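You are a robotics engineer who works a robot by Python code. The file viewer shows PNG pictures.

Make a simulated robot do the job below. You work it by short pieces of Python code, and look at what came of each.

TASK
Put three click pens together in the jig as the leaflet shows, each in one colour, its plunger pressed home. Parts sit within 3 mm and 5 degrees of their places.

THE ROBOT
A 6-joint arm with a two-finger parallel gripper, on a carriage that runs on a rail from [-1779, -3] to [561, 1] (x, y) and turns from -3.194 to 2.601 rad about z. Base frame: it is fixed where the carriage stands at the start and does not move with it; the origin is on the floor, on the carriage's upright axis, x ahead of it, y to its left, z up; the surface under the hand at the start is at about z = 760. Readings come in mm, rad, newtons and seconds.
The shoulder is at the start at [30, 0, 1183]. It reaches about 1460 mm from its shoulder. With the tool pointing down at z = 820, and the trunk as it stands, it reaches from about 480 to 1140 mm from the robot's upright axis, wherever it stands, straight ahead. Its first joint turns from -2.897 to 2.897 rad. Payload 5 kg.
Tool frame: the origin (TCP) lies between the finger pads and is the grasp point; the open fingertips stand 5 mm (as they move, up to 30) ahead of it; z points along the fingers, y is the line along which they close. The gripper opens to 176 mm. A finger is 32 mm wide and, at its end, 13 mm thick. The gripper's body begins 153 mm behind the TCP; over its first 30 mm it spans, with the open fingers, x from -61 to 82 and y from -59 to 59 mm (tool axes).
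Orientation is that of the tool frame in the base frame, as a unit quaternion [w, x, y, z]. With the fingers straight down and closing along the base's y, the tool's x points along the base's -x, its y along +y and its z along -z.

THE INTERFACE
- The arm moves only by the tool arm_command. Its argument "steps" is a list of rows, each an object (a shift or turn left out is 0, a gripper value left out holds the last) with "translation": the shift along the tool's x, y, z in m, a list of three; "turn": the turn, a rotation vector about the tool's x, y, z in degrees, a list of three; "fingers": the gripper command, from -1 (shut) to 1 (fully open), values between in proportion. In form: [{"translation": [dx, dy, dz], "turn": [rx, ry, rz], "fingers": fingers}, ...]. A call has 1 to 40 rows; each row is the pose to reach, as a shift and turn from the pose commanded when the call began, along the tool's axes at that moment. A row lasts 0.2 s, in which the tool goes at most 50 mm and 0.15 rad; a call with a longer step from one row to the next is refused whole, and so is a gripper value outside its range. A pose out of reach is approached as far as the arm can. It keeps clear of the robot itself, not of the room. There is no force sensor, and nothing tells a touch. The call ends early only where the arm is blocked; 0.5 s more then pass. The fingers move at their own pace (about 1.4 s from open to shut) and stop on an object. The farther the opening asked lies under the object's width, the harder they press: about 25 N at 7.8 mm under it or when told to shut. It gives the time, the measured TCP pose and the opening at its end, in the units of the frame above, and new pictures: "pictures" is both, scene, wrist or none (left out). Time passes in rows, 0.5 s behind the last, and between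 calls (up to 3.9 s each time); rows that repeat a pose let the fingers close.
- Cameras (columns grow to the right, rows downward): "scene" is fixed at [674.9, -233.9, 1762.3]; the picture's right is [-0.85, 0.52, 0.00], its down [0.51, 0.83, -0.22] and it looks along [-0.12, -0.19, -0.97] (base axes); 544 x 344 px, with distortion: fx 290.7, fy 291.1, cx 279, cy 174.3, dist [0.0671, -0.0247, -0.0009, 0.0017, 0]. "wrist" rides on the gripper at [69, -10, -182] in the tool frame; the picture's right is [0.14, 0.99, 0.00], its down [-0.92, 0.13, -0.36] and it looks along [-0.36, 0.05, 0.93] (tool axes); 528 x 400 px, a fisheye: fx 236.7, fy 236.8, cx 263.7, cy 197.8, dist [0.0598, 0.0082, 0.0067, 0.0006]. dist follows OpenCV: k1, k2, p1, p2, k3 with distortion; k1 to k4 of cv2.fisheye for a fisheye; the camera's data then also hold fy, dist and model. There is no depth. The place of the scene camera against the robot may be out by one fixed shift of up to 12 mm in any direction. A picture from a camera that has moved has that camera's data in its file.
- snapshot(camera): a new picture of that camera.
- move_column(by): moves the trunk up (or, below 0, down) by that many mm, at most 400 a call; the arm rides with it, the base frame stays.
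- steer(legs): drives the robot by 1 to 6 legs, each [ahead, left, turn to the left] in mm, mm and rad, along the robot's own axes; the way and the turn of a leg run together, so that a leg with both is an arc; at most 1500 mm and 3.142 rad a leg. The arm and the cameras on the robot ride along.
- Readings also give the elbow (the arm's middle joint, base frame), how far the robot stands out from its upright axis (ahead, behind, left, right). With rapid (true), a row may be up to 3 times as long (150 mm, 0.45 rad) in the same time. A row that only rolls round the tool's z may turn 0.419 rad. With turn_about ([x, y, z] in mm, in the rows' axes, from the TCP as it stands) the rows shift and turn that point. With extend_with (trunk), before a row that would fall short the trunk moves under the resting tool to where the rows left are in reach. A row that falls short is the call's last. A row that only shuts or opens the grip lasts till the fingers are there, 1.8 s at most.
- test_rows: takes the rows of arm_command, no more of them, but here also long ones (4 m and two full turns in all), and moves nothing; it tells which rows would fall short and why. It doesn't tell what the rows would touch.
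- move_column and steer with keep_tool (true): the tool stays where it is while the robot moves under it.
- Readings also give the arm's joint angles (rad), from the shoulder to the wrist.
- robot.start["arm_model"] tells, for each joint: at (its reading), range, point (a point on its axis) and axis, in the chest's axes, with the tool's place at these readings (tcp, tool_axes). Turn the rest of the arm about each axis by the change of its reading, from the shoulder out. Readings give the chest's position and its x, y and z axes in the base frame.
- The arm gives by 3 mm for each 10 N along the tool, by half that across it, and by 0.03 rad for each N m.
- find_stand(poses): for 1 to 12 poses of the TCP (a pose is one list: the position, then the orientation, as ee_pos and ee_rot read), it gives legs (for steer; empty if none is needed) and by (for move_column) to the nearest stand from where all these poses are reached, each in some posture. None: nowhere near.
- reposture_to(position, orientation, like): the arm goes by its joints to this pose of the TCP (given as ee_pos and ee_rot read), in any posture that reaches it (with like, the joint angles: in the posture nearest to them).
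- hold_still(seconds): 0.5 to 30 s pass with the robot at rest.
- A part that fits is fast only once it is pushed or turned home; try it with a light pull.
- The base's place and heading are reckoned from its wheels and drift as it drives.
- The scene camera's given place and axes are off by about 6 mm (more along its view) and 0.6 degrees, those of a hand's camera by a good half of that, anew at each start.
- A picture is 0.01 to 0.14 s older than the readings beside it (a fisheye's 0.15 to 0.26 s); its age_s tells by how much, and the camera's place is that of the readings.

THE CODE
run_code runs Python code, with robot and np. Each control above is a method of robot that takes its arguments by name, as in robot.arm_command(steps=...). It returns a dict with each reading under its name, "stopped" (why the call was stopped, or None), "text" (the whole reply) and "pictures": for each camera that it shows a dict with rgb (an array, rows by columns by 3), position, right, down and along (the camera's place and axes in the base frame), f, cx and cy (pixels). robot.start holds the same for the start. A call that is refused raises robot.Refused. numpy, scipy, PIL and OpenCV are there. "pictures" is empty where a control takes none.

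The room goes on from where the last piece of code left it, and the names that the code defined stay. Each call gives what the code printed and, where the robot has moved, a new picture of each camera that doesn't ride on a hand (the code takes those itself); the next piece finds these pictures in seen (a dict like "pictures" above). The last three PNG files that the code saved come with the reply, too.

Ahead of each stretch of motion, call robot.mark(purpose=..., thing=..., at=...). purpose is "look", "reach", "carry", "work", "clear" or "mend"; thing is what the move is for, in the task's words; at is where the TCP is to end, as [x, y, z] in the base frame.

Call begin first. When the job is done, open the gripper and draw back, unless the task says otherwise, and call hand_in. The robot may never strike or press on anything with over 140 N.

Request:
begin()

```text
The code runs in /workdir/runs/start0.
time_s: 0.0
ee_pos: [319.8, -685.7, 1024.3]
ee_rot: [0.0, 0.0, 1.0, 0.0]
gripper_width: 175.9
joint angles: [1.171, 0.609, 0.0, 1.838, 0.0, 0.695, -1.171]
elbow: [189.8, -376.4, 1690.4]
trunk travel left (down, up): [-150.0, 200.0]
robot x, y, heading: [-2.5, 1.5, 0.003]
stands out: [791.0, 2010.0, 355.0, 806.0]
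chest position: [-0.0, 0.2, 1182.5]
chest axes: [[1.0, 0.0, 0.0], [0.0, 1.0, 0.0], [0.0, 0.0, 1.0]]
at 0 s; pictures: scene
```

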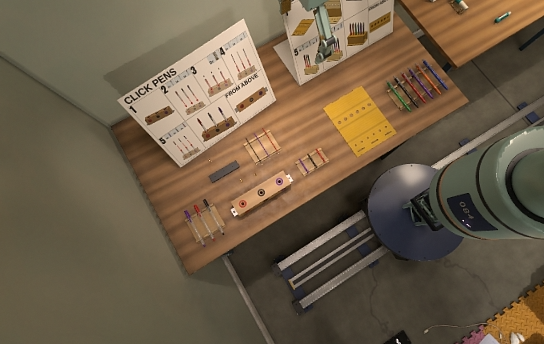

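```python
from PIL import Image
import cv2, json
print({k:(v if k not in('pictures','text') else '...') for k,v in robot.start.items()})
s=robot.snapshot(camera='scene'); w=robot.snapshot(camera='wrist')
print(s['text']); print(w['text'])
S=s['pictures']['scene']; W=w['pictures']['wrist']
print({k:v for k,v in S.items() if k!='rgb'});print({k:v for k,v in W.items() if k!='rgb'})
def up(rgb,box,k,name):
    im=Image.fromarray(rgb).crop(box); im=im.resize((im.width*k,im.height*k),Image.LANCZOS); im.save(name)
up(S['rgb'],(100,0,350,280),5,'a.png')
up(S['rgb'],(260,0,480,170),5,'b.png')
up(W['rgb'],(0,0,528,400),2,'c.png')
```

```text
{'stopped': None, 'text': '...', 'time_s': 0.0, 'ee_pos': [319.8, -685.7, 1024.3], 'ee_rot': [0.0, 0.0, 1.0, 0.0], 'gripper_width': 175.9, 'joint angles': [1.171, 0.609, 0.0, 1.838, 0.0, 0.695, -1.171], 'elbow': [189.8, -376.4, 1690.4], 'trunk travel left (down, up)': [-150.0, 200.0], 'robot x, y, heading': [-2.5, 1.5, 0.003], 'stands out': [791.0, 2010.0, 355.0, 806.0], 'chest position': [-0.0, 0.2, 1182.5], 'chest axes': [[1.0, 0.0, 0.0], [0.0, 1.0, 0.0], [0.0, 0.0, 1.0]], 'pictures': '...', 'arm_model': {'at': [1.17094, 0.60964, 0.0, 1.83801, -0.00017, 0.69377, -1.17094], 'range': [[-2.86234, 2.86234], [-1.46608, 2.05949], [0.0, 0.0], [0.03491, 2.56563], [-2.86234, 2.86234], [-2.00713, 2.00713], [-3.00197, 3.00197]], 'point': [[30.0, 0.0, -178.0], [30.0, 0.0, 0.0], [73.4, -102.8, 159.8], [189.1, -376.6, 506.8], [240.1, -497.2, 419.9], [319.7, -685.6, 173.9], [319.7, -685.6, 103.9]], 'axis': [[0.0, 0.0, -1.0], [0.9211, 0.3892, 0.0], [0.0, 0.0, 0.0], [0.9211, 0.3892, 0.0], [0.2489, -0.5891, -0.7688], [0.9211, 0.3893, -0.0001], [-0.0001, -0.0001, -1.0]], 'slides': [False, False, False, False, False, False, False], 'tcp': [319.7, -685.6, -159.1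], 'tool_axes': [[-1.0, -0.0001, 0.0001], [-0.0001, 1.0, -0.0001], [-0.0001, -0.0001, -1.0]]}}
taken
taken
{'position': array([ 674.9, -233.9, 1762.3]), 'right': array([-0.8523,  0.5231,  0.    ]), 'down': array([ 0.5097,  0.8306, -0.2244]), 'along': array([-0.1174, -0.1913, -0.9745]), 'f': 290.7, 'cx': 279.0, 'cy': 174.3, 'fy': 291.1, 'dist': array([ 0.0671, -0.0247, -0.0009,  0.0017,  0.    ]), 'model': 'radial', 'age_s': 0.033}
{'position': array([ 252.4, -695.1, 1206.7]), 'right': array([-1.382e-01,  9.904e-01, -6.000e-04]), 'down': array([0.9224, 0.1289, 0.3641]), 'along': array([ 0.3608,  0.0497, -0.9314]), 'f': 236.7, 'cx': 263.7, 'cy': 197.8, 'fy': 236.8, 'dist': array([0.0598, 0.0082, 0.0067, 0.0006]), 'model': 'fisheye', 'age_s': 0.192}
at 0 s; pictures: a.png, b.png, c.png
```

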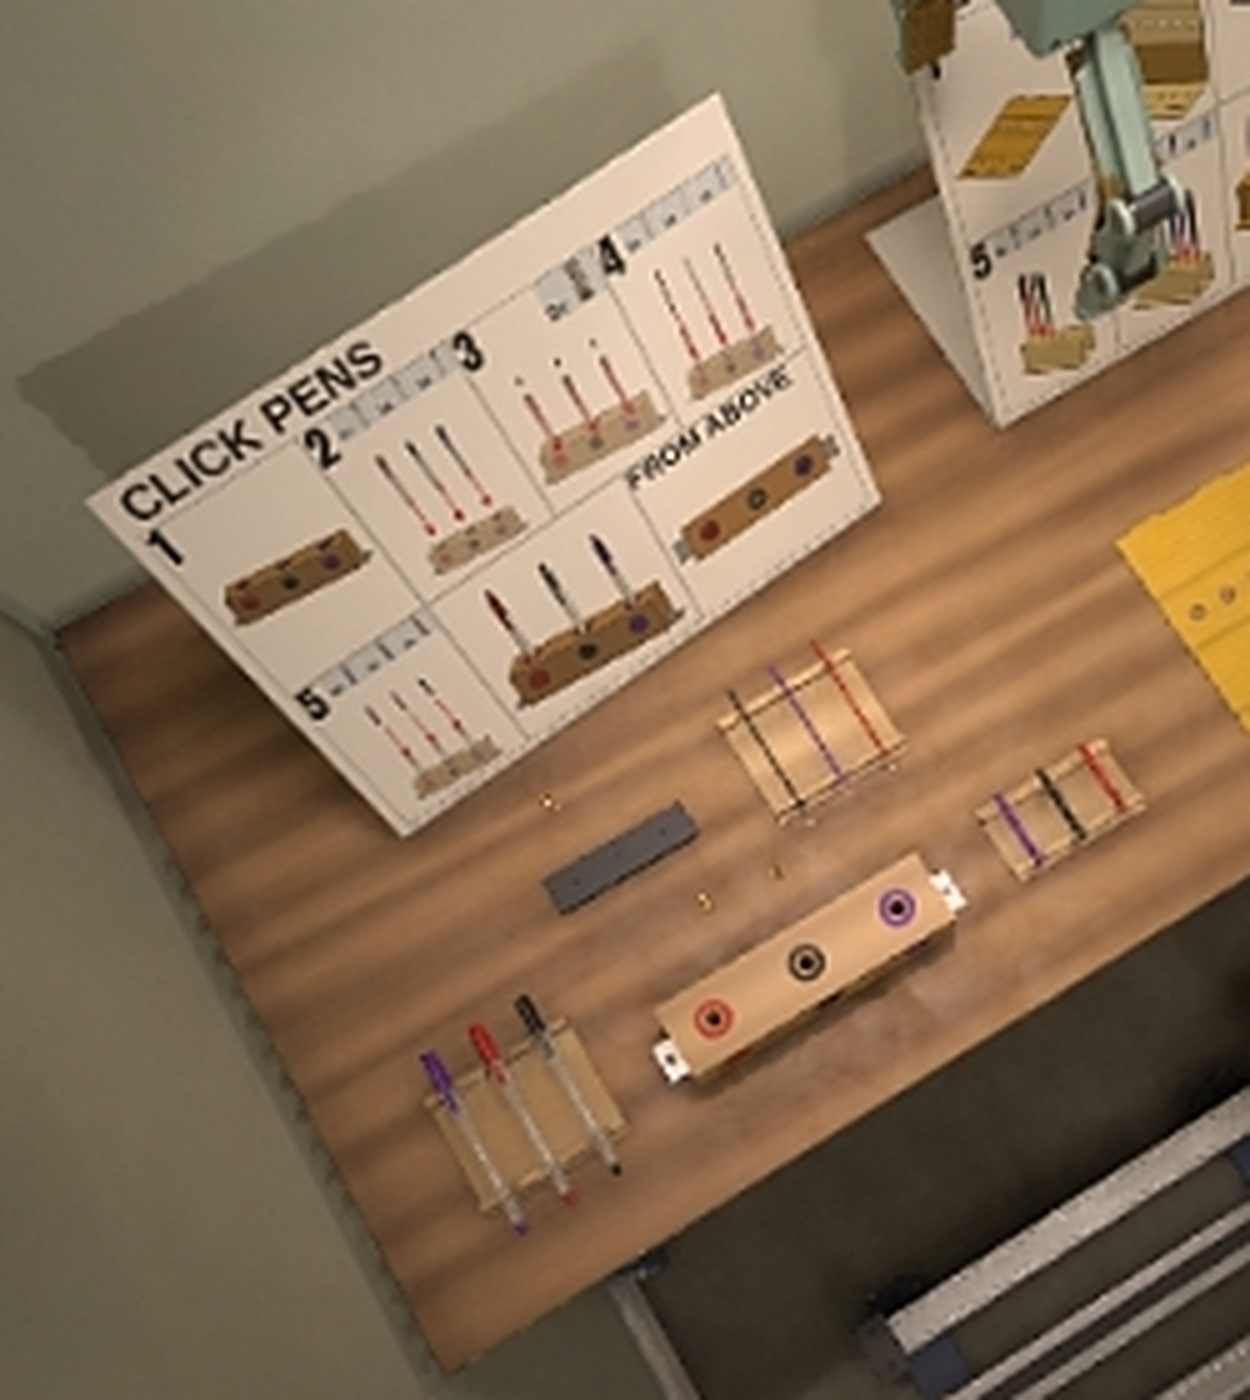

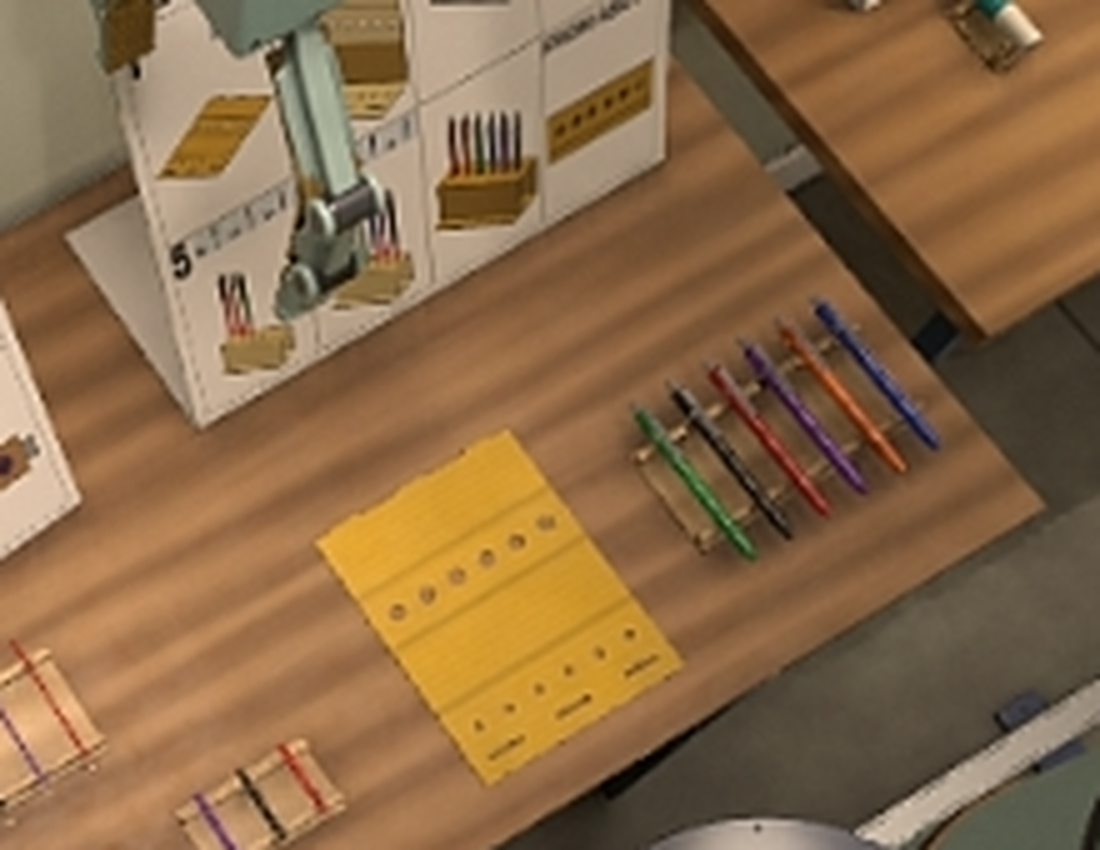

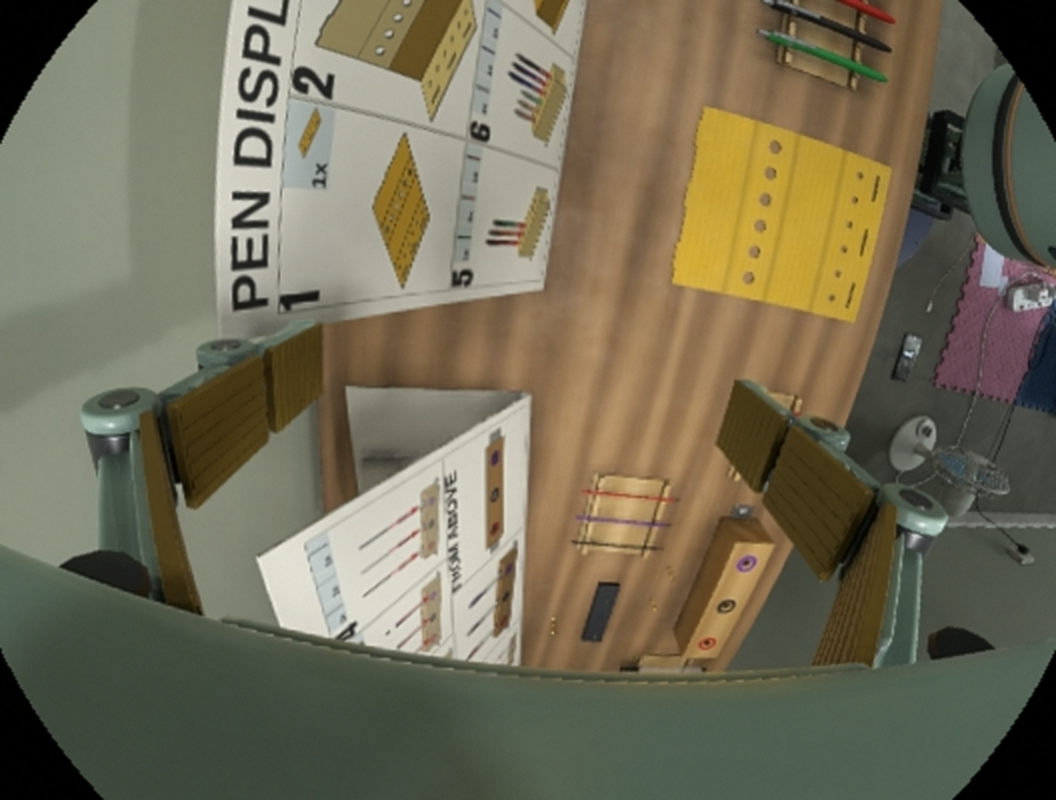

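```python
from scipy.spatial.transform import Rotation as Rot
def avg(cam,n=8):
    ps=[robot.snapshot(camera=cam)['pictures'][cam] for _ in range(n)]
    P=dict(ps[-1]); P['rgb']=np.mean([p['rgb'].astype(float) for p in ps],0).round().astype(np.uint8)
    P['sd']=np.std([p['rgb'].astype(float) for p in ps],0).mean()
    return P
def camR(P):
    R=np.array([P['right'],P['down'],P['along']],float).T
    u,_,vt=np.linalg.svd(R); return u@vt
def Kof(P): return np.array([[P['f'],0,P['cx']],[0,P['fy'],P['cy']],[0,0,1.]])
def ray(P,uv):
    uv=np.array(uv,float).reshape(-1,1,2)
    if P['model']=='fisheye':
        x=(uv[:,0,0]-P['cx'])/P['f']; y=(uv[:,0,1]-P['cy'])/P['fy']; td=np.hypot(x,y); th=td.copy(); k=P['dist']
        for _ in range(30): th=td/(1+k[0]*th**2+k[1]*th**4+k[2]*th**6+k[3]*th**8)
        s=np.sin(th)/np.maximum(td,1e-12); d=np.c_[x*s,y*s,np.cos(th)]
    else:
        n=cv2.undistortPoints(uv,Kof(P),np.array(P['dist'])).reshape(-1,2); d=np.c_[n,np.ones(len(n))]
    d=d@camR(P).T; return d/np.linalg.norm(d,axis=1)[:,None]
def proj(P,X):
    X=np.array(X,float).reshape(-1,3); c=(X-P['position'])@camR(P); k=P['dist']
    if P['model']=='fisheye':
        r=np.hypot(c[:,0],c[:,1]); th=np.arctan2(r,c[:,2]); td=th*(1+k[0]*th**2+k[1]*th**4+k[2]*th**6+k[3]*th**8)
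        s=td/np.maximum(r,1e-12); return np.c_[P['f']*c[:,0]*s+P['cx'],P['fy']*c[:,1]*s+P['cy']]
    x=c[:,0]/c[:,2]; y=c[:,1]/c[:,2]; r2=x*x+y*y; g=1+k[0]*r2+k[1]*r2**2+k[4]*r2**3
    xd=x*g+2*k[2]*x*y+k[3]*(r2+2*x*x); yd=y*g+k[2]*(r2+2*y*y)+2*k[3]*x*y
    return np.c_[P['f']*xd+P['cx'],P['fy']*yd+P['cy']]
def onz(P,uv,z):
    d=ray(P,uv); t=(z-P['position'][2])/d[:,2]; return P['position']+d*t[:,None]
def tri(obs):
    A=np.zeros((3,3)); b=np.zeros(3)
    for P,uv in obs:
        d=ray(P,uv)[0]; M=np.eye(3)-np.outer(d,d); A+=M; b+=M@P['position']
    X=np.linalg.solve(A,b); return X,[np.round(proj(P,X)[0]-np.array(uv),2) for P,uv in obs]
def plane_view(P,O,ex,ey,w,h,k):
    # image of the plane O+ex*u+ey*v, k px per mm
    u,v=np.meshgrid(np.arange(int(w*k))/k,np.arange(int(h*k))/k)
    X=np.array(O)+u.reshape(-1,1)*np.array(ex)+v.reshape(-1,1)*np.array(ey)
    p=proj(P,X).astype(np.float32).reshape(u.shape+(2,))
    return cv2.remap(P['rgb'],p[...,0],p[...,1],cv2.INTER_CUBIC)
S0=avg('scene',12); W0=avg('wrist',12); print(S0['sd'],W0['sd'])
np.set_printoptions(suppress=True,precision=2,linewidth=160)
def sp(x,y): return ((x+.5)/5-.5+100,(y+.5)/5-.5)
def wp(x,y): return ((x+.5)/2-.5,(y+.5)/2-.5)
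for n,a,b in [('purple hole',(897,907),(746,563)),('black hole',(806,962),(726,606)),('red hole',(714,1018),(707,644)),('leaf corner bl',(881,500),(530,394)),('leaf top',(717,93),(258,557)),('yellow',(1117,543),(673,284))]:
    print(n,tri([(S0,sp(*a)),(W0,wp(*b))]))
for n,a in [('leaf bl',(405,836)),('leaf br',(881,500)),('g1',(547,802)),('g2',(705,902)),('g3',(777,873)),('plate',(620,857)),('barrel',(523,1110)),('refill',(810,730)),('plunger',(1060,805)),('table corner',(450,1372)),('table corner2',(55,635))]:
    print(n,onz(S0,sp(*a),760))
im=plane_view(S0,[1150,-850,765],[-1,0,0],[0,1,0],850,550,1.6); Image.fromarray(im).save('a.png')
up(S0['rgb'],(110,10,285,175),8,'b.png')
up(W0['rgb'],(240,180,420,345),7,'c.png')
```

```text
0.7160886260299777 3.2481162538075243
purple hole (array([ 572.37, -399.25,  817.64]), [array([0.27, 0.06]), array([-0.34,  0.22])])
black hole (array([ 642.35, -398.71,  817.53]), [array([0.42, 0.13]), array([-0.5 ,  0.32])])
red hole (array([ 712.38, -398.39,  818.24]), [array([0.36, 0.13]), array([-0.4 ,  0.25])])
leaf corner bl (array([ 417.88, -671.92,  776.57]), [array([0.5 , 0.22]), array([-0.86,  0.54])])
leaf top (array([ 434.75, -820.58, 1030.63]), [array([0.71, 1.38]), array([-3.37,  1.  ])])
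yellow (array([ 289.93, -554.17,  776.19]), [array([0.02, 0.  ]), array([-0.03,  0.03])])
leaf bl [[ 836.8  -635.86  760.  ]]
leaf br [[ 414.69 -681.02  760.  ]]
g1 [[ 739.75 -605.79  760.  ]]
g2 [[ 680.15 -483.81  760.  ]]
g3 [[ 626.35 -475.35  760.  ]]
plate [[ 715.17 -543.45  760.  ]]
barrel [[ 856.83 -423.21  760.  ]]
refill [[ 552.19 -554.22  760.  ]]
plunger [[ 428.73 -412.47  760.  ]]
table corner [[ 975.28 -299.8   760.  ]]
table corner2 [[ 980.25 -898.55  760.  ]]
at 0 s; pictures: a.png, b.png, c.png
```

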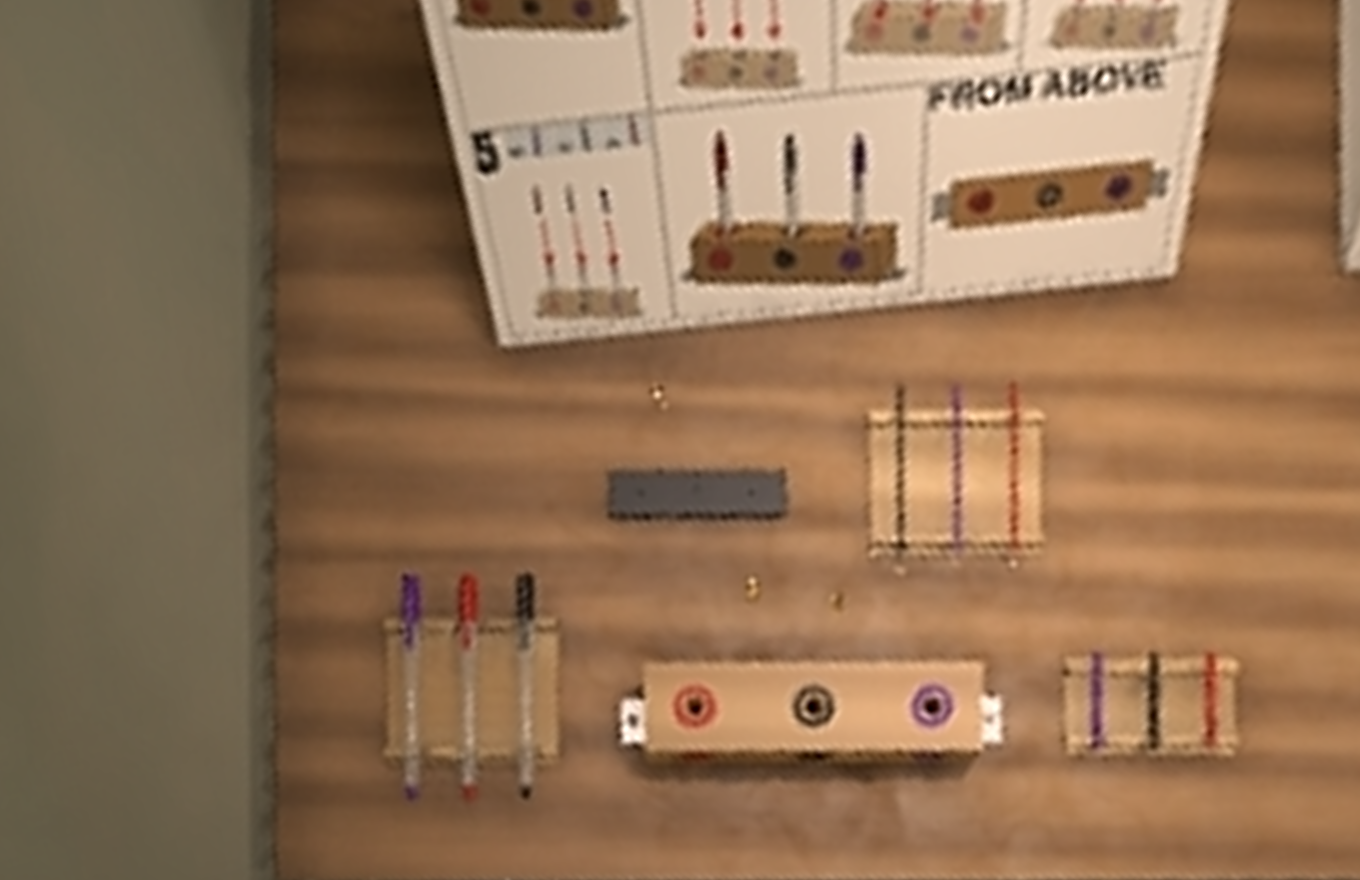

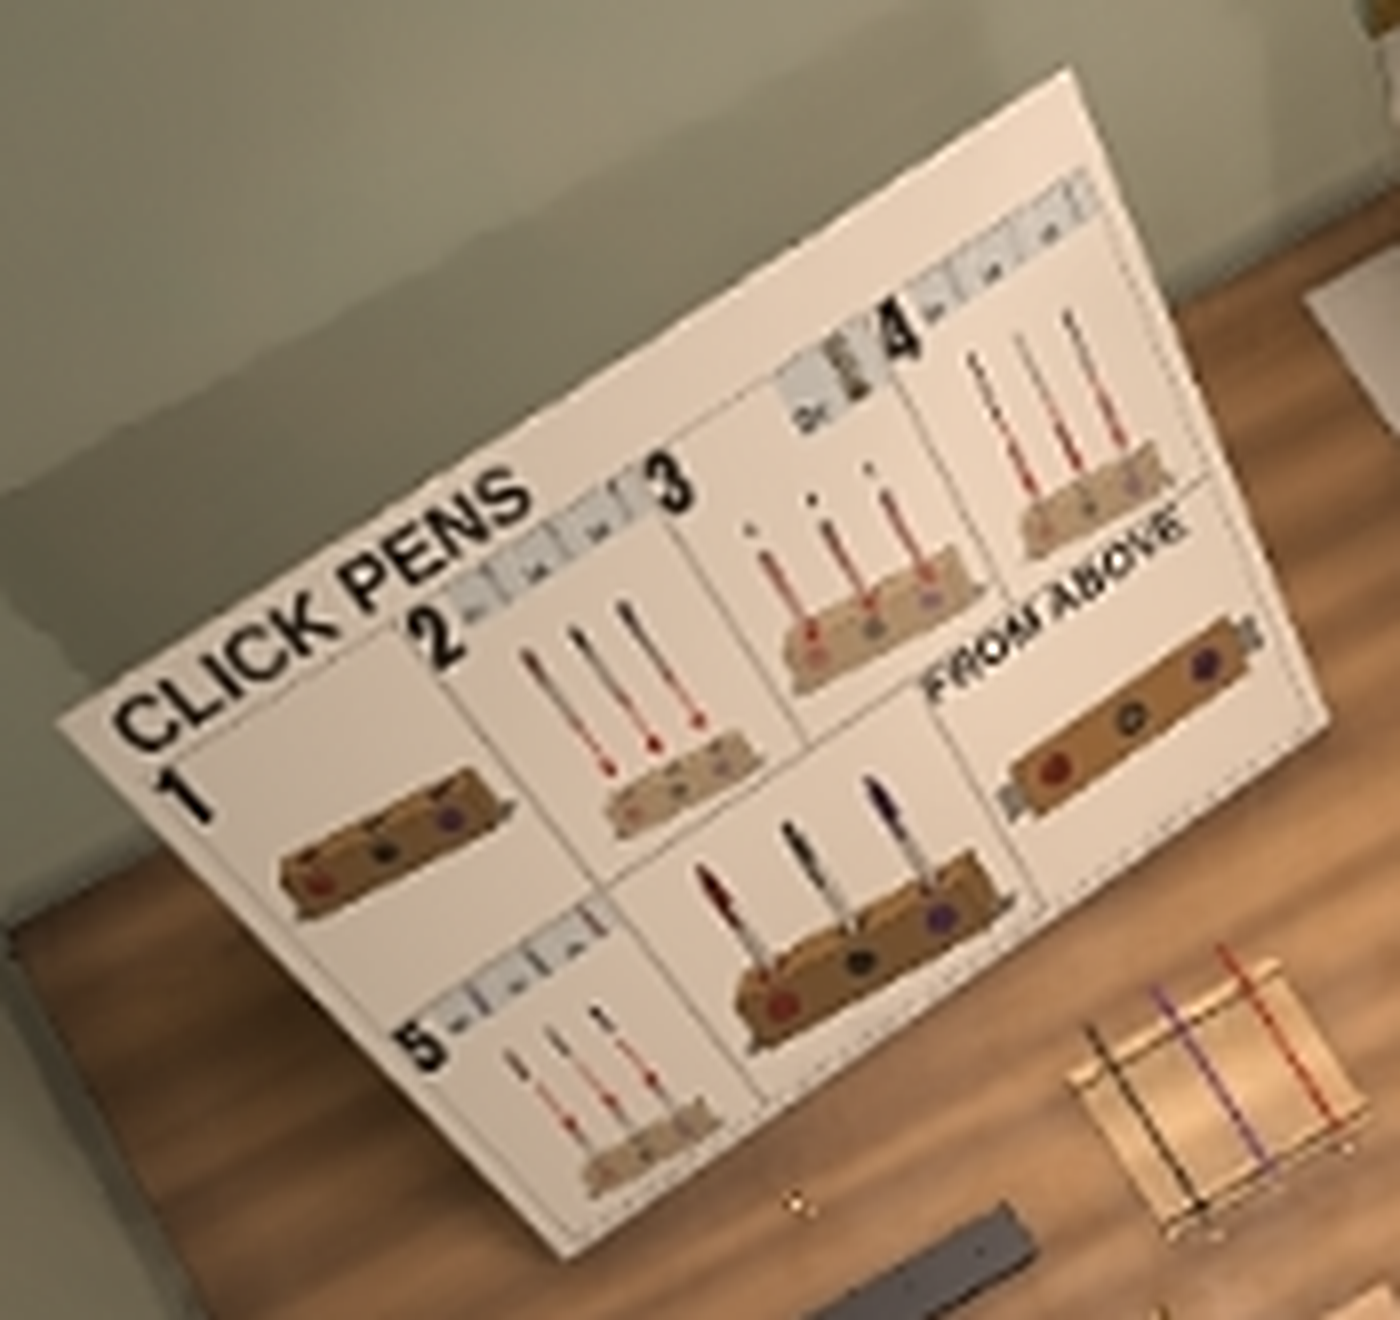

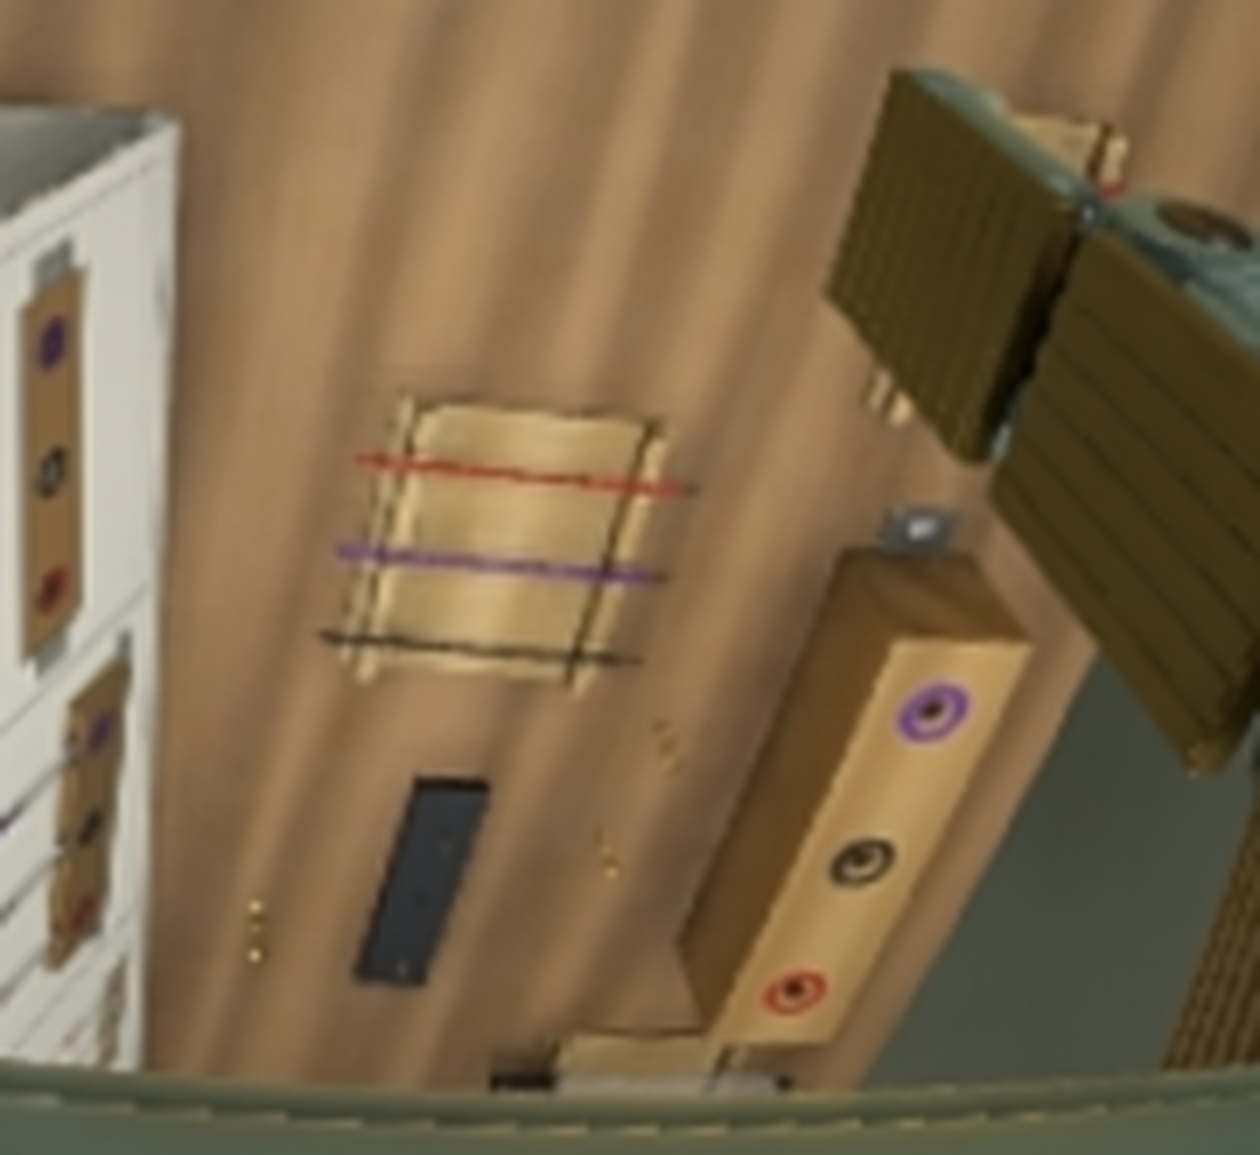

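```python
from scipy.optimize import least_squares
from scipy.spatial.transform import Slerp
from scipy.interpolate import CubicSpline, PchipInterpolator
AM=robot.start['arm_model']; q0=np.array(AM['at']); RNG=np.array(AM['range'])
def q2R(q): return Rot.from_quat([q[1],q[2],q[3],q[0]]).as_matrix()
def R2q(R):
    x=Rot.from_matrix(R).as_quat(); return [x[3],x[0],x[1],x[2]]
def fk(q,chest=np.array([0,0.2,1182.5]),pts=False):
    R=np.eye(3); t=np.zeros(3); out=[]
    for i in range(7):
        a=np.array(AM['axis'][i]); p=np.array(AM['point'][i]); out.append(R@p+t+chest)
        if np.linalg.norm(a)<.5: continue
        Ri=Rot.from_rotvec(a/np.linalg.norm(a)*(q[i]-q0[i])).as_matrix()
        t=t+R@(p-Ri@p); R=R@Ri
    P=R@np.array(AM['tcp'])+t+chest; RR=R@np.array(AM['tool_axes']).T
    return (P,RR,out) if pts else (P,RR)
def ik(p,R,qi):
    idx=[0,1,3,4,5,6]
    def f(x):
        q=np.zeros(7); q[idx]=x; P,RR=fk(q); return np.r_[P-p,300*Rot.from_matrix(RR@R.T).as_rotvec()]
    r=least_squares(f,np.array(qi)[idx]); q=np.zeros(7); q[idx]=r.x; return q,np.abs(r.fun).max()
def Rz(d): return Rot.from_euler('z',d,degrees=True).as_matrix()
def Rx(d): return Rot.from_euler('x',d,degrees=True).as_matrix()
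def Ry(d): return Rot.from_euler('y',d,degrees=True).as_matrix()
RD=q2R([0,0,1,0])
# yaw: turn about vertical from the start; pitch: + tips the fingers toward the camera's side (camera goes on top)
def ori(yaw,pitch): return Rz(yaw)@RD@Ry(pitch)
print(ori(90,0),ori(90,90))
CMD=[np.array(robot.start['ee_pos'],float),RD.copy()]
LAST=robot.start
def rows_of(poses,fing=None,base=None):
    p0,R0=base or CMD; rows=[]
    for i,(p,R) in enumerate(poses):
        r={'translation':[float(v) for v in R0.T@(p-p0)/1000],'turn':[float(v) for v in np.degrees(Rot.from_matrix(R0.T@R).as_rotvec())]}
        if fing is not None and fing[i] is not None: r['fingers']=float(fing[i])
        rows.append(r)
    return rows
def chain(ws,q=None,n=8):
    q=np.array(LAST['joint angles'] if q is None else q); prev=ws[0]
    for w in ws[1:]:
        sl=Slerp([0,1],Rot.from_matrix([prev[1],w[1]]))
        for s in np.linspace(0,1,n+1)[1:]:
            q,e=ik(np.array(prev[0])*(1-s)+np.array(w[0])*s,sl(s).as_matrix(),q)
        print(np.array(w[0]),q,round(e,2),'LIMIT' if ((q<RNG[:,0]-1e-6)|(q>RNG[:,1]+1e-6)).any() else ''); prev=w
    return q
for tilt in (0,25):
  for yaw in (90,120,135):
    print('tilt',tilt,'yaw',yaw)
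    chain([CMD,([850,-430,800],ori(90,-tilt)),([712,-399,980],ori(yaw,90-tilt)),([572,-399,900],ori(yaw,90-tilt)),([572,-399,1050],ori(yaw,90-tilt)),([420,-412,800],ori(90,-tilt))])
```

```text
[[-0. -1.  0.]
 [-1.  0.  0.]
 [ 0.  0. -1.]] [[-0. -1. -0.]
 [-0.  0. -1.]
 [ 1.  0. -0.]]
tilt 0 yaw 90
[ 850 -430  800] [ 0.48  1.06  0.    1.38  0.    0.7  -2.05] 0.0 
[ 712 -399  980] [ 0.1   1.09  0.    1.96 -1.67  1.56 -0.09] 0.0 
[ 572 -399  900] [ 0.12  1.22  0.    2.19 -1.69  1.6   0.26] 0.0 
[ 572 -399 1050] [ 0.12  0.95  0.    2.3  -1.69  1.58  0.11] 0.0 
[ 420 -412  800] [ 0.81  0.8   0.    2.29 -3.14 -0.05  0.76] 0.0 LIMIT
tilt 0 yaw 120
[ 850 -430  800] [ 0.48  1.06  0.    1.38  0.    0.7  -2.05] 0.0 
[ 712 -399  980] [ 0.21  1.08  0.    2.3  -2.29  1.73  0.18] 0.0 
[ 572 -399  900] [ 0.29  1.32  0.    2.47 -2.27  2.02  0.48] 0.0 LIMIT
[ 572 -399 1050] [ 0.29  1.02  0.    2.62 -2.32  1.92  0.36] 0.0 LIMIT
[ 420 -412  800] [ 0.81  0.8   0.    2.29 -3.14 -0.05  0.76] 0.0 LIMIT
tilt 0 yaw 135
[ 850 -430  800] [ 0.48  1.06  0.    1.38  0.    0.7  -2.05] 0.0 
[ 712 -399  980] [ 0.35  1.1   0.    2.4  -2.68  1.9   0.16] 0.0 
[ 572 -399  900] [ 0.49  1.37  0.    2.55 -2.74  2.31  0.28] 0.0 LIMIT
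[ 572 -399 1050] [ 0.49  1.07  0.    2.71 -2.78  2.18  0.21] 0.0 LIMIT
[ 420 -412  800] [ 0.81  0.8   0.    2.29 -3.14 -0.05  0.76] 0.0 LIMIT
tilt 25 yaw 90
[ 850 -430  800] [ 0.61  1.19  0.    1.12  0.39  1.13 -2.4 ] 0.0 
[ 712 -399  980] [ 0.14  0.87  0.    2.01 -1.59  1.11 -0.28] 0.0 
[ 572 -399  900] [ 0.18  0.97  0.    2.29 -1.8   1.16  0.13] 0.0 
[ 572 -399 1050] [ 0.18  0.69  0.    2.33 -1.69  1.12 -0.13] 0.0 
[ 420 -412  800] [ 0.96  0.9   0.    2.04  0.43  0.62 -2.93] 0.0 
tilt 25 yaw 120
[ 850 -430  800] [ 0.61  1.19  0.    1.12  0.39  1.13 -2.4 ] 0.0 
[ 712 -399  980] [ 0.25  0.82  0.    2.33 -2.35  1.14  0.01] 0.0 
[ 572 -399  900] [ 0.34  1.02  0.    2.57 -2.51  1.49  0.29] 0.0 LIMIT
[ 572 -399 1050] [ 0.34  0.67  0.    2.62 -2.47  1.25  0.1 ] 0.0 LIMIT
[ 420 -412  800] [ 0.96  0.9   0.    2.04 -2.71 -0.62  0.21] 0.0 
tilt 25 yaw 135
[ 850 -430  800] [ 0.61  1.19  0.    1.12  0.39  1.13 -2.4 ] 0.0 
[ 712 -399  980] [ 0.38  0.82  0.    2.42 -2.75  1.22  0.04] 0.0 
[ 572 -399  900] [ 0.51  1.05  0.    2.64 -2.9   1.67  0.14] 0.0 LIMIT
[ 572 -399 1050] [ 0.51  0.68  0.    2.7  -2.89  1.36  0.06] 0.0 LIMIT
[ 420 -412  800] [ 0.96  0.9   0.    2.04 -5.85  0.62  3.35] 0.0 LIMIT
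at 0 s; pictures: none, as the robot has not moved
```

```python
OBS={}; LOG=[]
def fw(mm): return -1+2*mm/176.
def meas(r=None):
    r=r or LAST; return np.array(r['ee_pos'],float),q2R(r['ee_rot'])
def path(ws,v=40.,w=0.12,nmin=2):
    # smooth path from the commanded pose through the waypoints; v mm/row and w rad/row at most
    ps=np.array([CMD[0]]+[np.array(a[0],float) for a in ws]); Rs=[CMD[1]]+[a[1] for a in ws]
    d=[max(np.linalg.norm(ps[i+1]-ps[i])/v,Rot.from_matrix(Rs[i].T@Rs[i+1]).magnitude()/w,1e-3) for i in range(len(ws))]
    T=np.r_[0,np.cumsum(d)]
    fp=PchipInterpolator(T,ps) if len(ws)>1 else (lambda t: ps[0]+(ps[1]-ps[0])*t/T[-1])
    rv=np.array([Rot.from_matrix(Rs[0].T@R).as_rotvec() for R in Rs])
    fr=PchipInterpolator(T,rv) if len(ws)>1 else (lambda t: rv[1]*t/T[-1])
    n=max(nmin,int(np.ceil(T[-1]*1.1)))
    while True:
        u=np.linspace(0,1,n+1); ramp=min(.3,2.0/n); g=np.linspace(0,1,401)
        vel=np.minimum(1,np.minimum(g+.3*ramp,1-g+.1*ramp)/ramp); s=np.r_[0,np.cumsum((vel[1:]+vel[:-1])/2)]; s/=s[-1]
        out=[(np.array(fp(t)),Rs[0]@Rot.from_rotvec(fr(t)).as_matrix()) for t in np.interp(u,g,s)*T[-1]]
        if all(np.linalg.norm(out[i+1][0]-out[i][0])<min(49,v*1.25) and Rot.from_matrix(out[i][1].T@out[i+1][1]).magnitude()<min(.147,w*1.25) for i in range(n)): return out[1:]
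        n+=1
def send(poses,fing=None,quiet=False):
    global LAST
    for k in range(0,len(poses),40):
        ch=poses[k:k+40]; r=robot.arm_command(steps=rows_of(ch,None if fing is None else fing[k:k+40])); LAST=r
        CMD[0],CMD[1]=ch[-1][0].copy(),ch[-1][1].copy()
        p,R=meas(); LOG.append((CMD[0].copy(),CMD[1].copy(),p,R,r['joint angles'],r['gripper_width']))
        if not quiet: print('t',r['time_s'],'pos',p,'err',p-CMD[0],'rot err deg',np.degrees(Rot.from_matrix(R@CMD[1].T).as_rotvec()),'w',r['gripper_width'],'q',r['joint angles'],'chest',r['chest position'])
        if r['stopped']: print('STOPPED',r['text']); break
    return r
def go(ws,f=None,f_from=0,**k):
    P=path(ws,**k); fing=None if f is None else [f if i>=f_from else None for i in range(len(P))]
    return send(P,fing)
def look(name,n=10,scene=False):
    robot.snapshot(camera='wrist')
    P=avg('wrist',n); P['tcp'],P['R']=meas(); P['w']=LAST['gripper_width']; P['cmd']=(CMD[0].copy(),CMD[1].copy()); P['q']=LAST['joint angles']; OBS[name]=P
    if scene: P['scene']=avg('scene',4)
    return P
W0['tcp'],W0['R']=meas(robot.start); W0['w']=175.9; OBS['0']=W0
robot.mark(purpose='reach',thing='red barrel',at=[853,-425,790])
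r=go([([560,-560,970],ori(12,0))],f=fw(28))
print(r['text'])
A=look('A',scene=True); up(A['rgb'],(0,0,528,400),3,'a.png'); print(A['position'],A['age_s'])
```

```text
t 2.1 pos [ 558.4 -559.7  967.7] err [-1.6  0.3 -2.3] rot err deg [-0.15  0.33  0.17] w 28.2 q [0.812, 0.702, 0.0, 1.799, -0.01, 0.642, -1.016] chest [-0.1, 0.2, 1182.5]
time_s: 2.1
ee_pos: [558.4, -559.7, 967.7]
ee_rot: [-0.003, -0.106, 0.994, -0.001]
gripper_width: 28.2
joint angles: [0.812, 0.702, 0.0, 1.799, -0.01, 0.642, -1.016]
elbow: [344.3, -328.1, 1651.0]
joints allow a turn about the tool's z of: [4.014, -1.92]
trunk travel left (down, up): [-150.0, 200.0]
robot x, y, heading: [-2.5, 1.5, 0.003]
stands out: [791.0, 2010.0, 355.0, 631.0]
chest position: [-0.1, 0.2, 1182.5]
chest axes: [[1.0, -0.0001, 0.0], [0.0001, 1.0, 0.0], [0.0, 0.0, 1.0]]
[ 494.5 -582.7 1150.3] 0.201
at 2 s; pictures: scene, a.png
```

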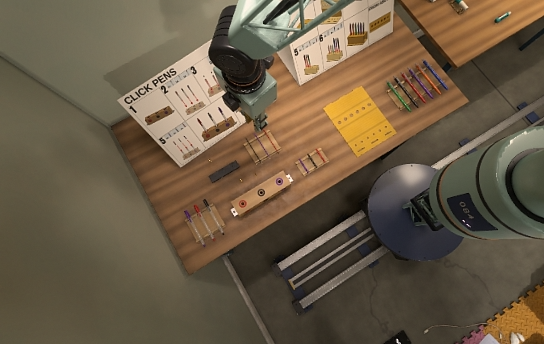

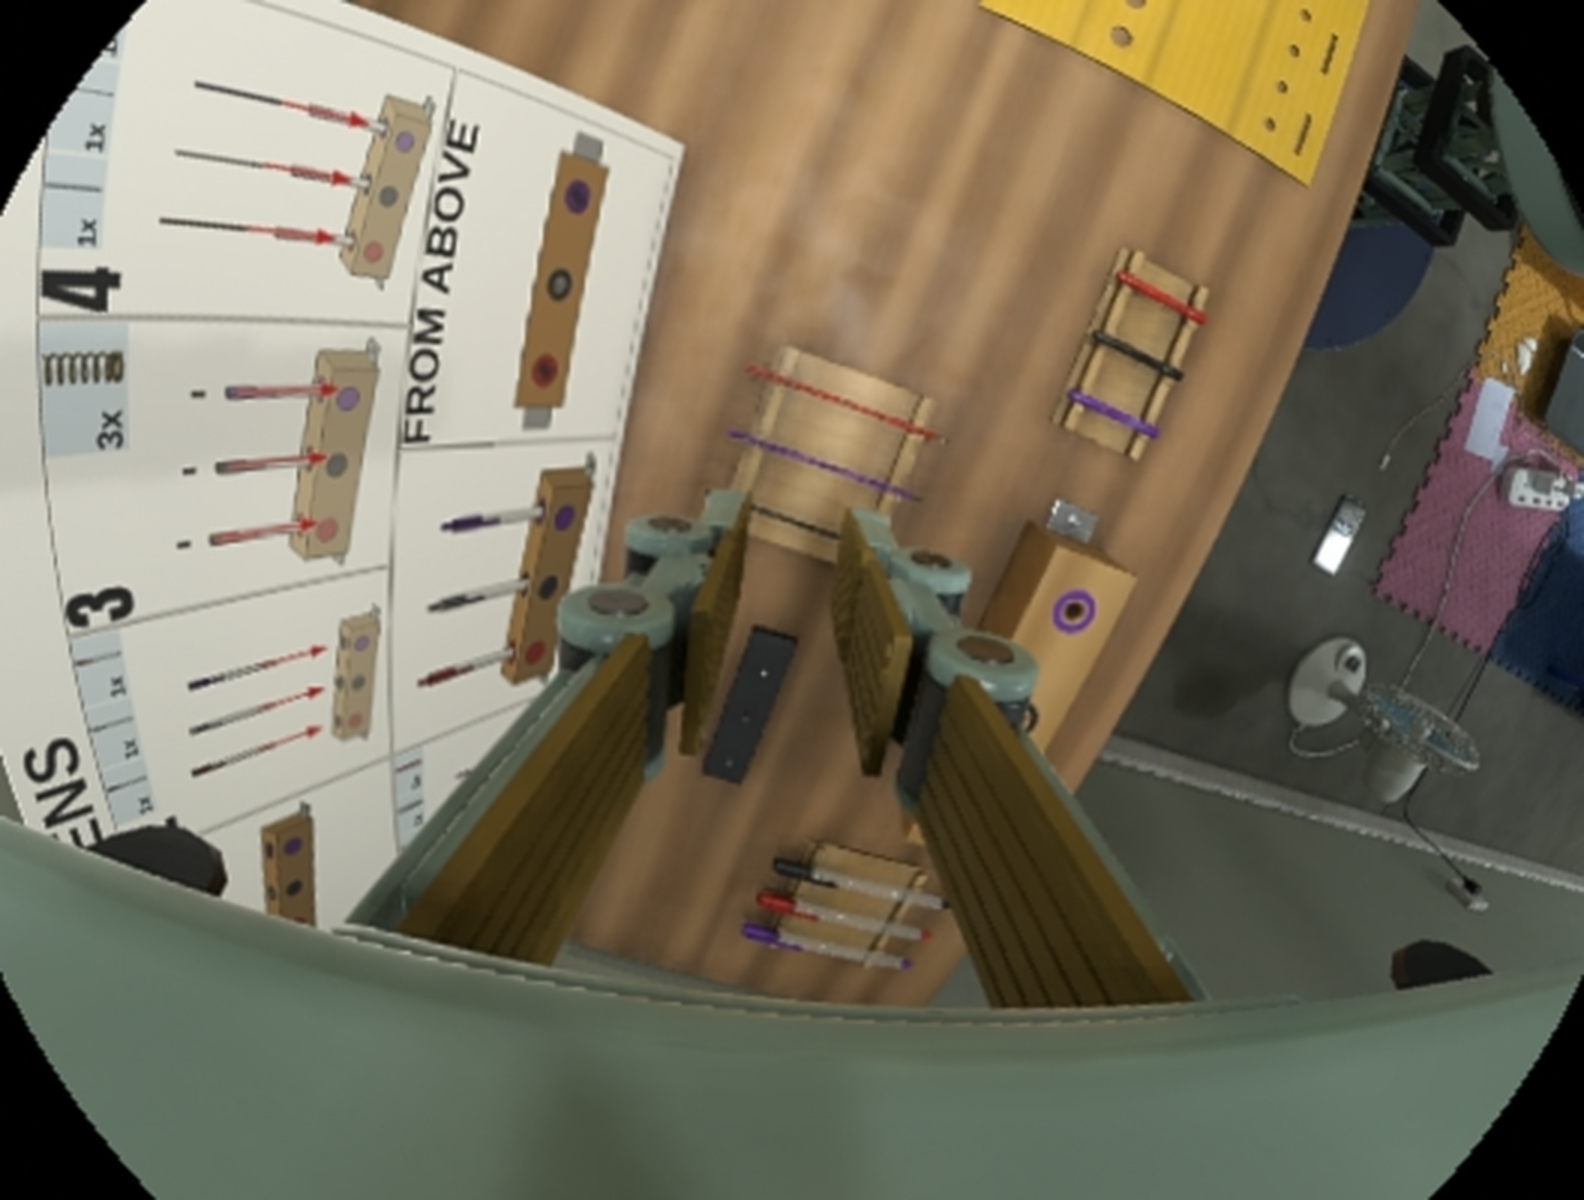

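```python
def view(P,target,upv,size_mm,px=900):
    # virtual pinhole view of P aimed at a point
    z=np.array(target,float)-P['position']; D=np.linalg.norm(z); z/=D
    x=np.cross(z,upv); x/=np.linalg.norm(x); y=np.cross(z,x)
    w,h=size_mm; O=np.array(target)-x*w/2-y*h/2
    return plane_view(P,O,x,y,w,h,px/w)
bl=np.array([834,-627,770.]); br=np.array([418,-671,770.]); ex=(br-bl)/np.linalg.norm(br-bl); ey=np.array([418,-671,770.])-np.array([434.75,-820.58,1030.63]); ey/=np.linalg.norm(ey)
Image.fromarray(plane_view(A,bl-ey*310-ex*10,ex,ey,440,330,3.6)).save('a.png')
Image.fromarray(view(A,[428,-410,775],[0,-1,0],(130,100),1100)).save('b.png')
Image.fromarray(view(A,[552,-550,775],[0,-1,0],(160,150),1100)).save('c.png')
```

```text
at 2 s; pictures: a.png, b.png, c.png
```

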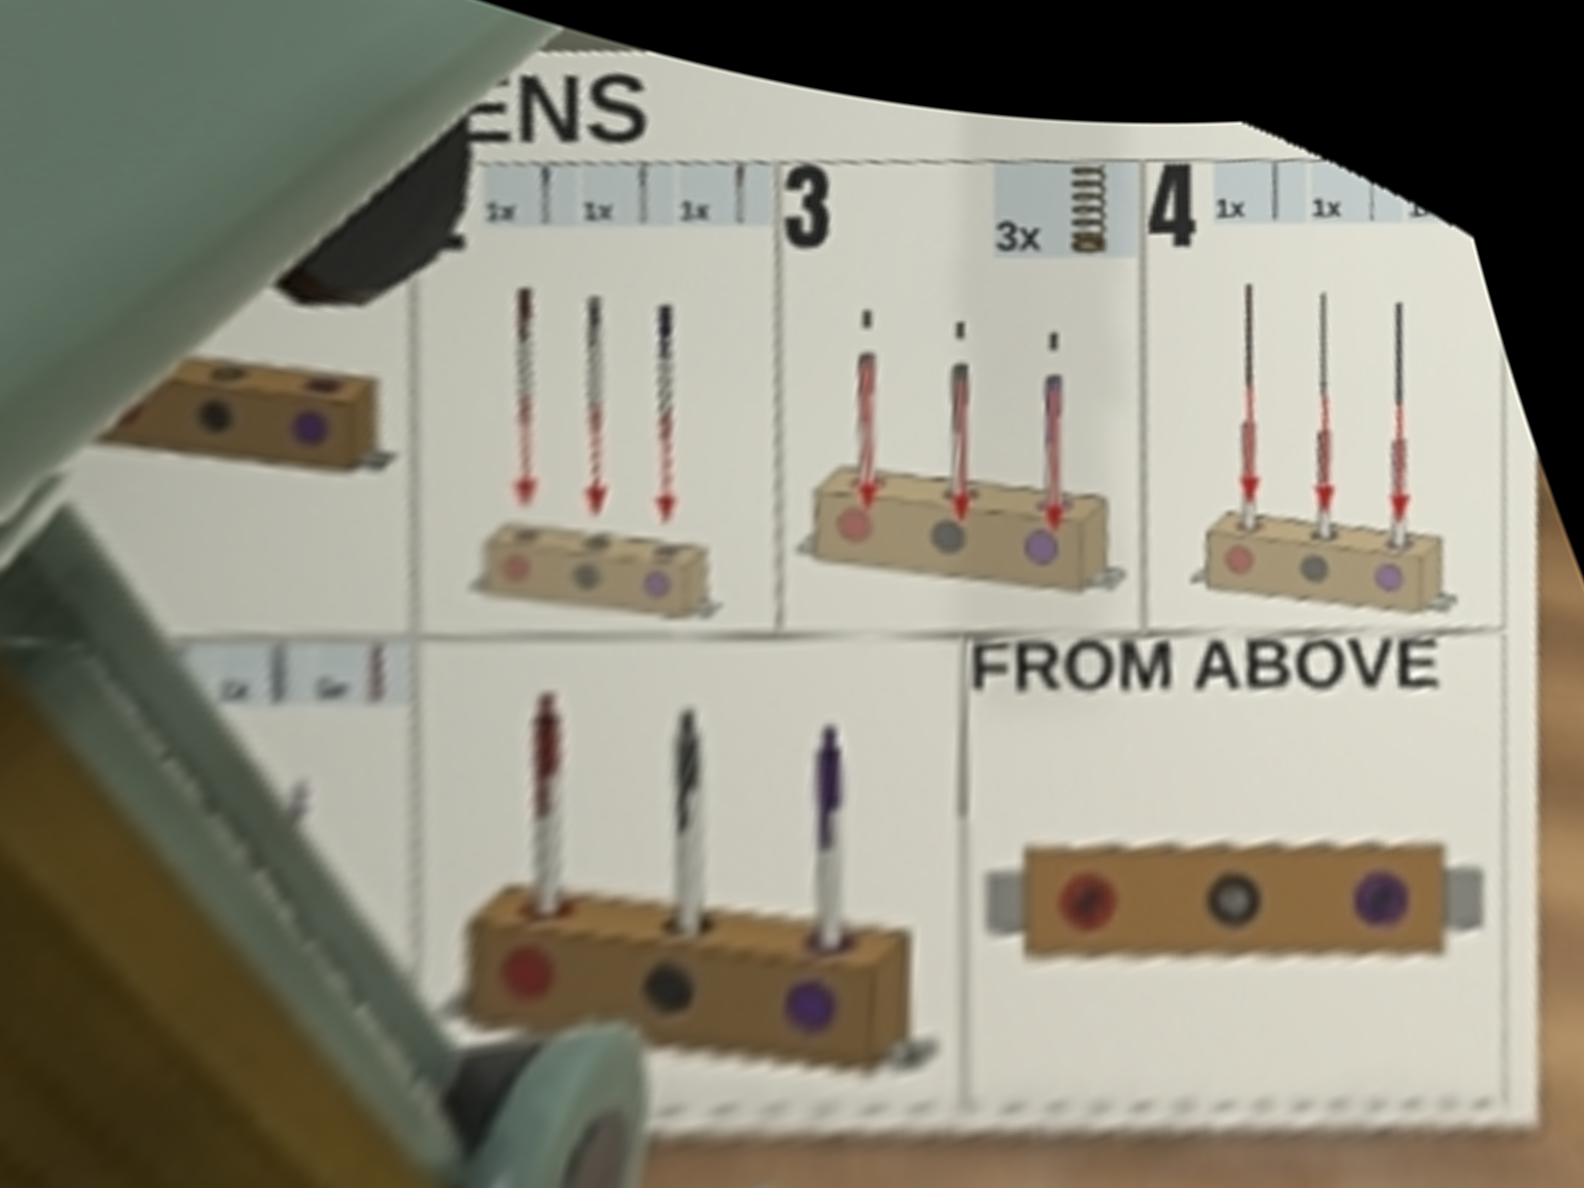

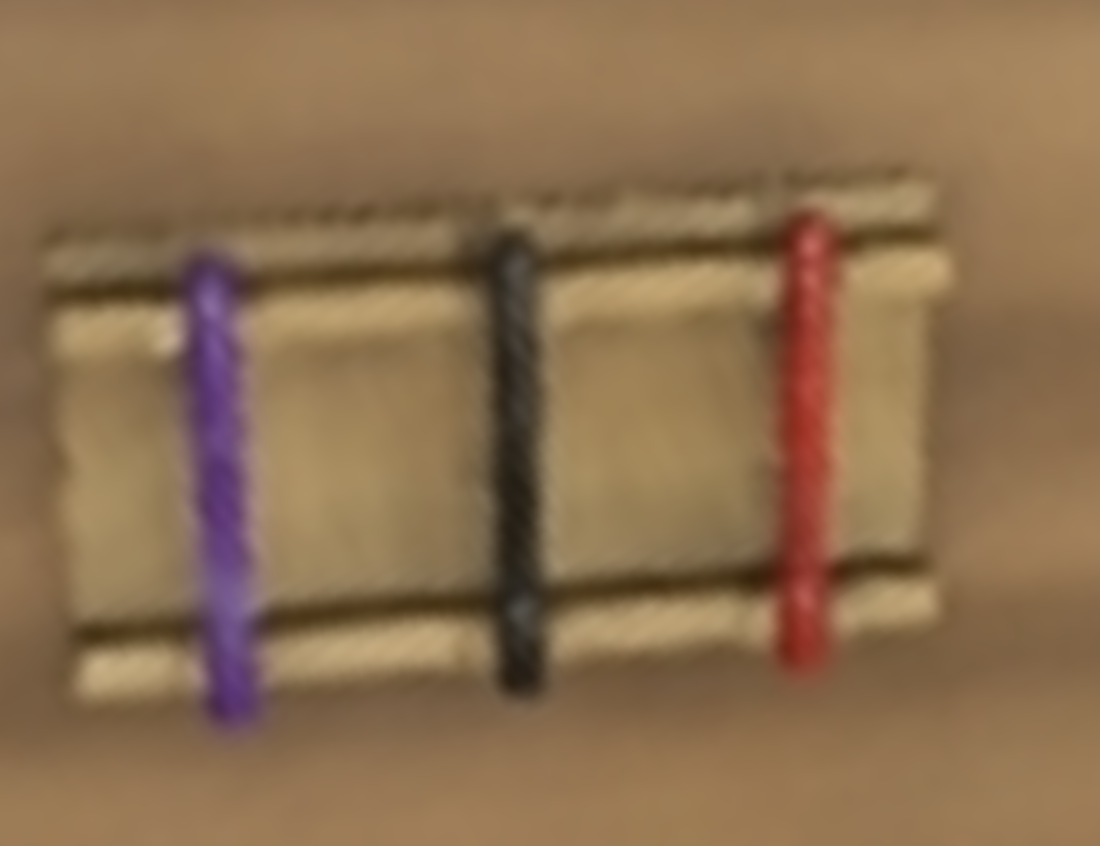

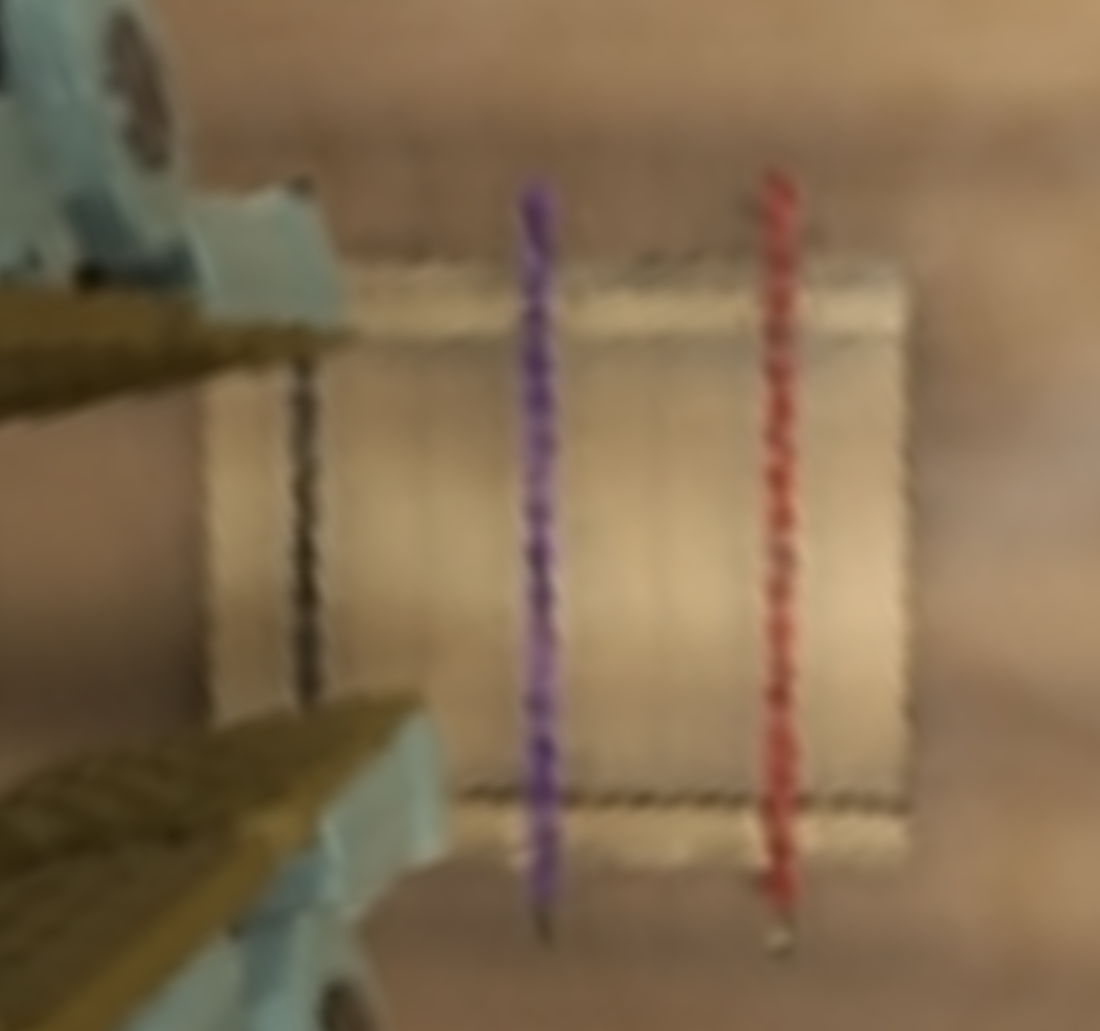

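```python
r=go([([700,-385,935],ori(62,0))])
B=look('B',scene=True); up(B['rgb'],(0,0,528,400),3,'a.png'); print(B['position'])
for k,P in OBS.items():
    print(k,P['R'].T@(P['position']-P['tcp']),np.degrees(Rot.from_matrix(P['R'].T@camR(P)).as_rotvec()))
print(fk(LAST['joint angles'])[0])
```

```text
t 4.1 pos [ 700.8 -384.5  934.5] err [ 0.8  0.5 -0.5] rot err deg [-0.12  0.2  -0.15] w 28.2 q [0.518, 0.742, 0.0, 1.801, -0.007, 0.602, -1.595] chest [0.1, 0.3, 1182.5]
[ 677.6 -449.6 1117.7]
0 [  67.4   -9.4 -182.4] [-17.53 -15.31  81.03]
A [  68.44   -9.25 -182.17] [-17.4  -15.2   81.03]
B [  68.97   -9.88 -182.99] [-17.48 -15.09  80.85]
[ 701.08 -383.8   934.59]
at 4 s; pictures: scene, a.png
```

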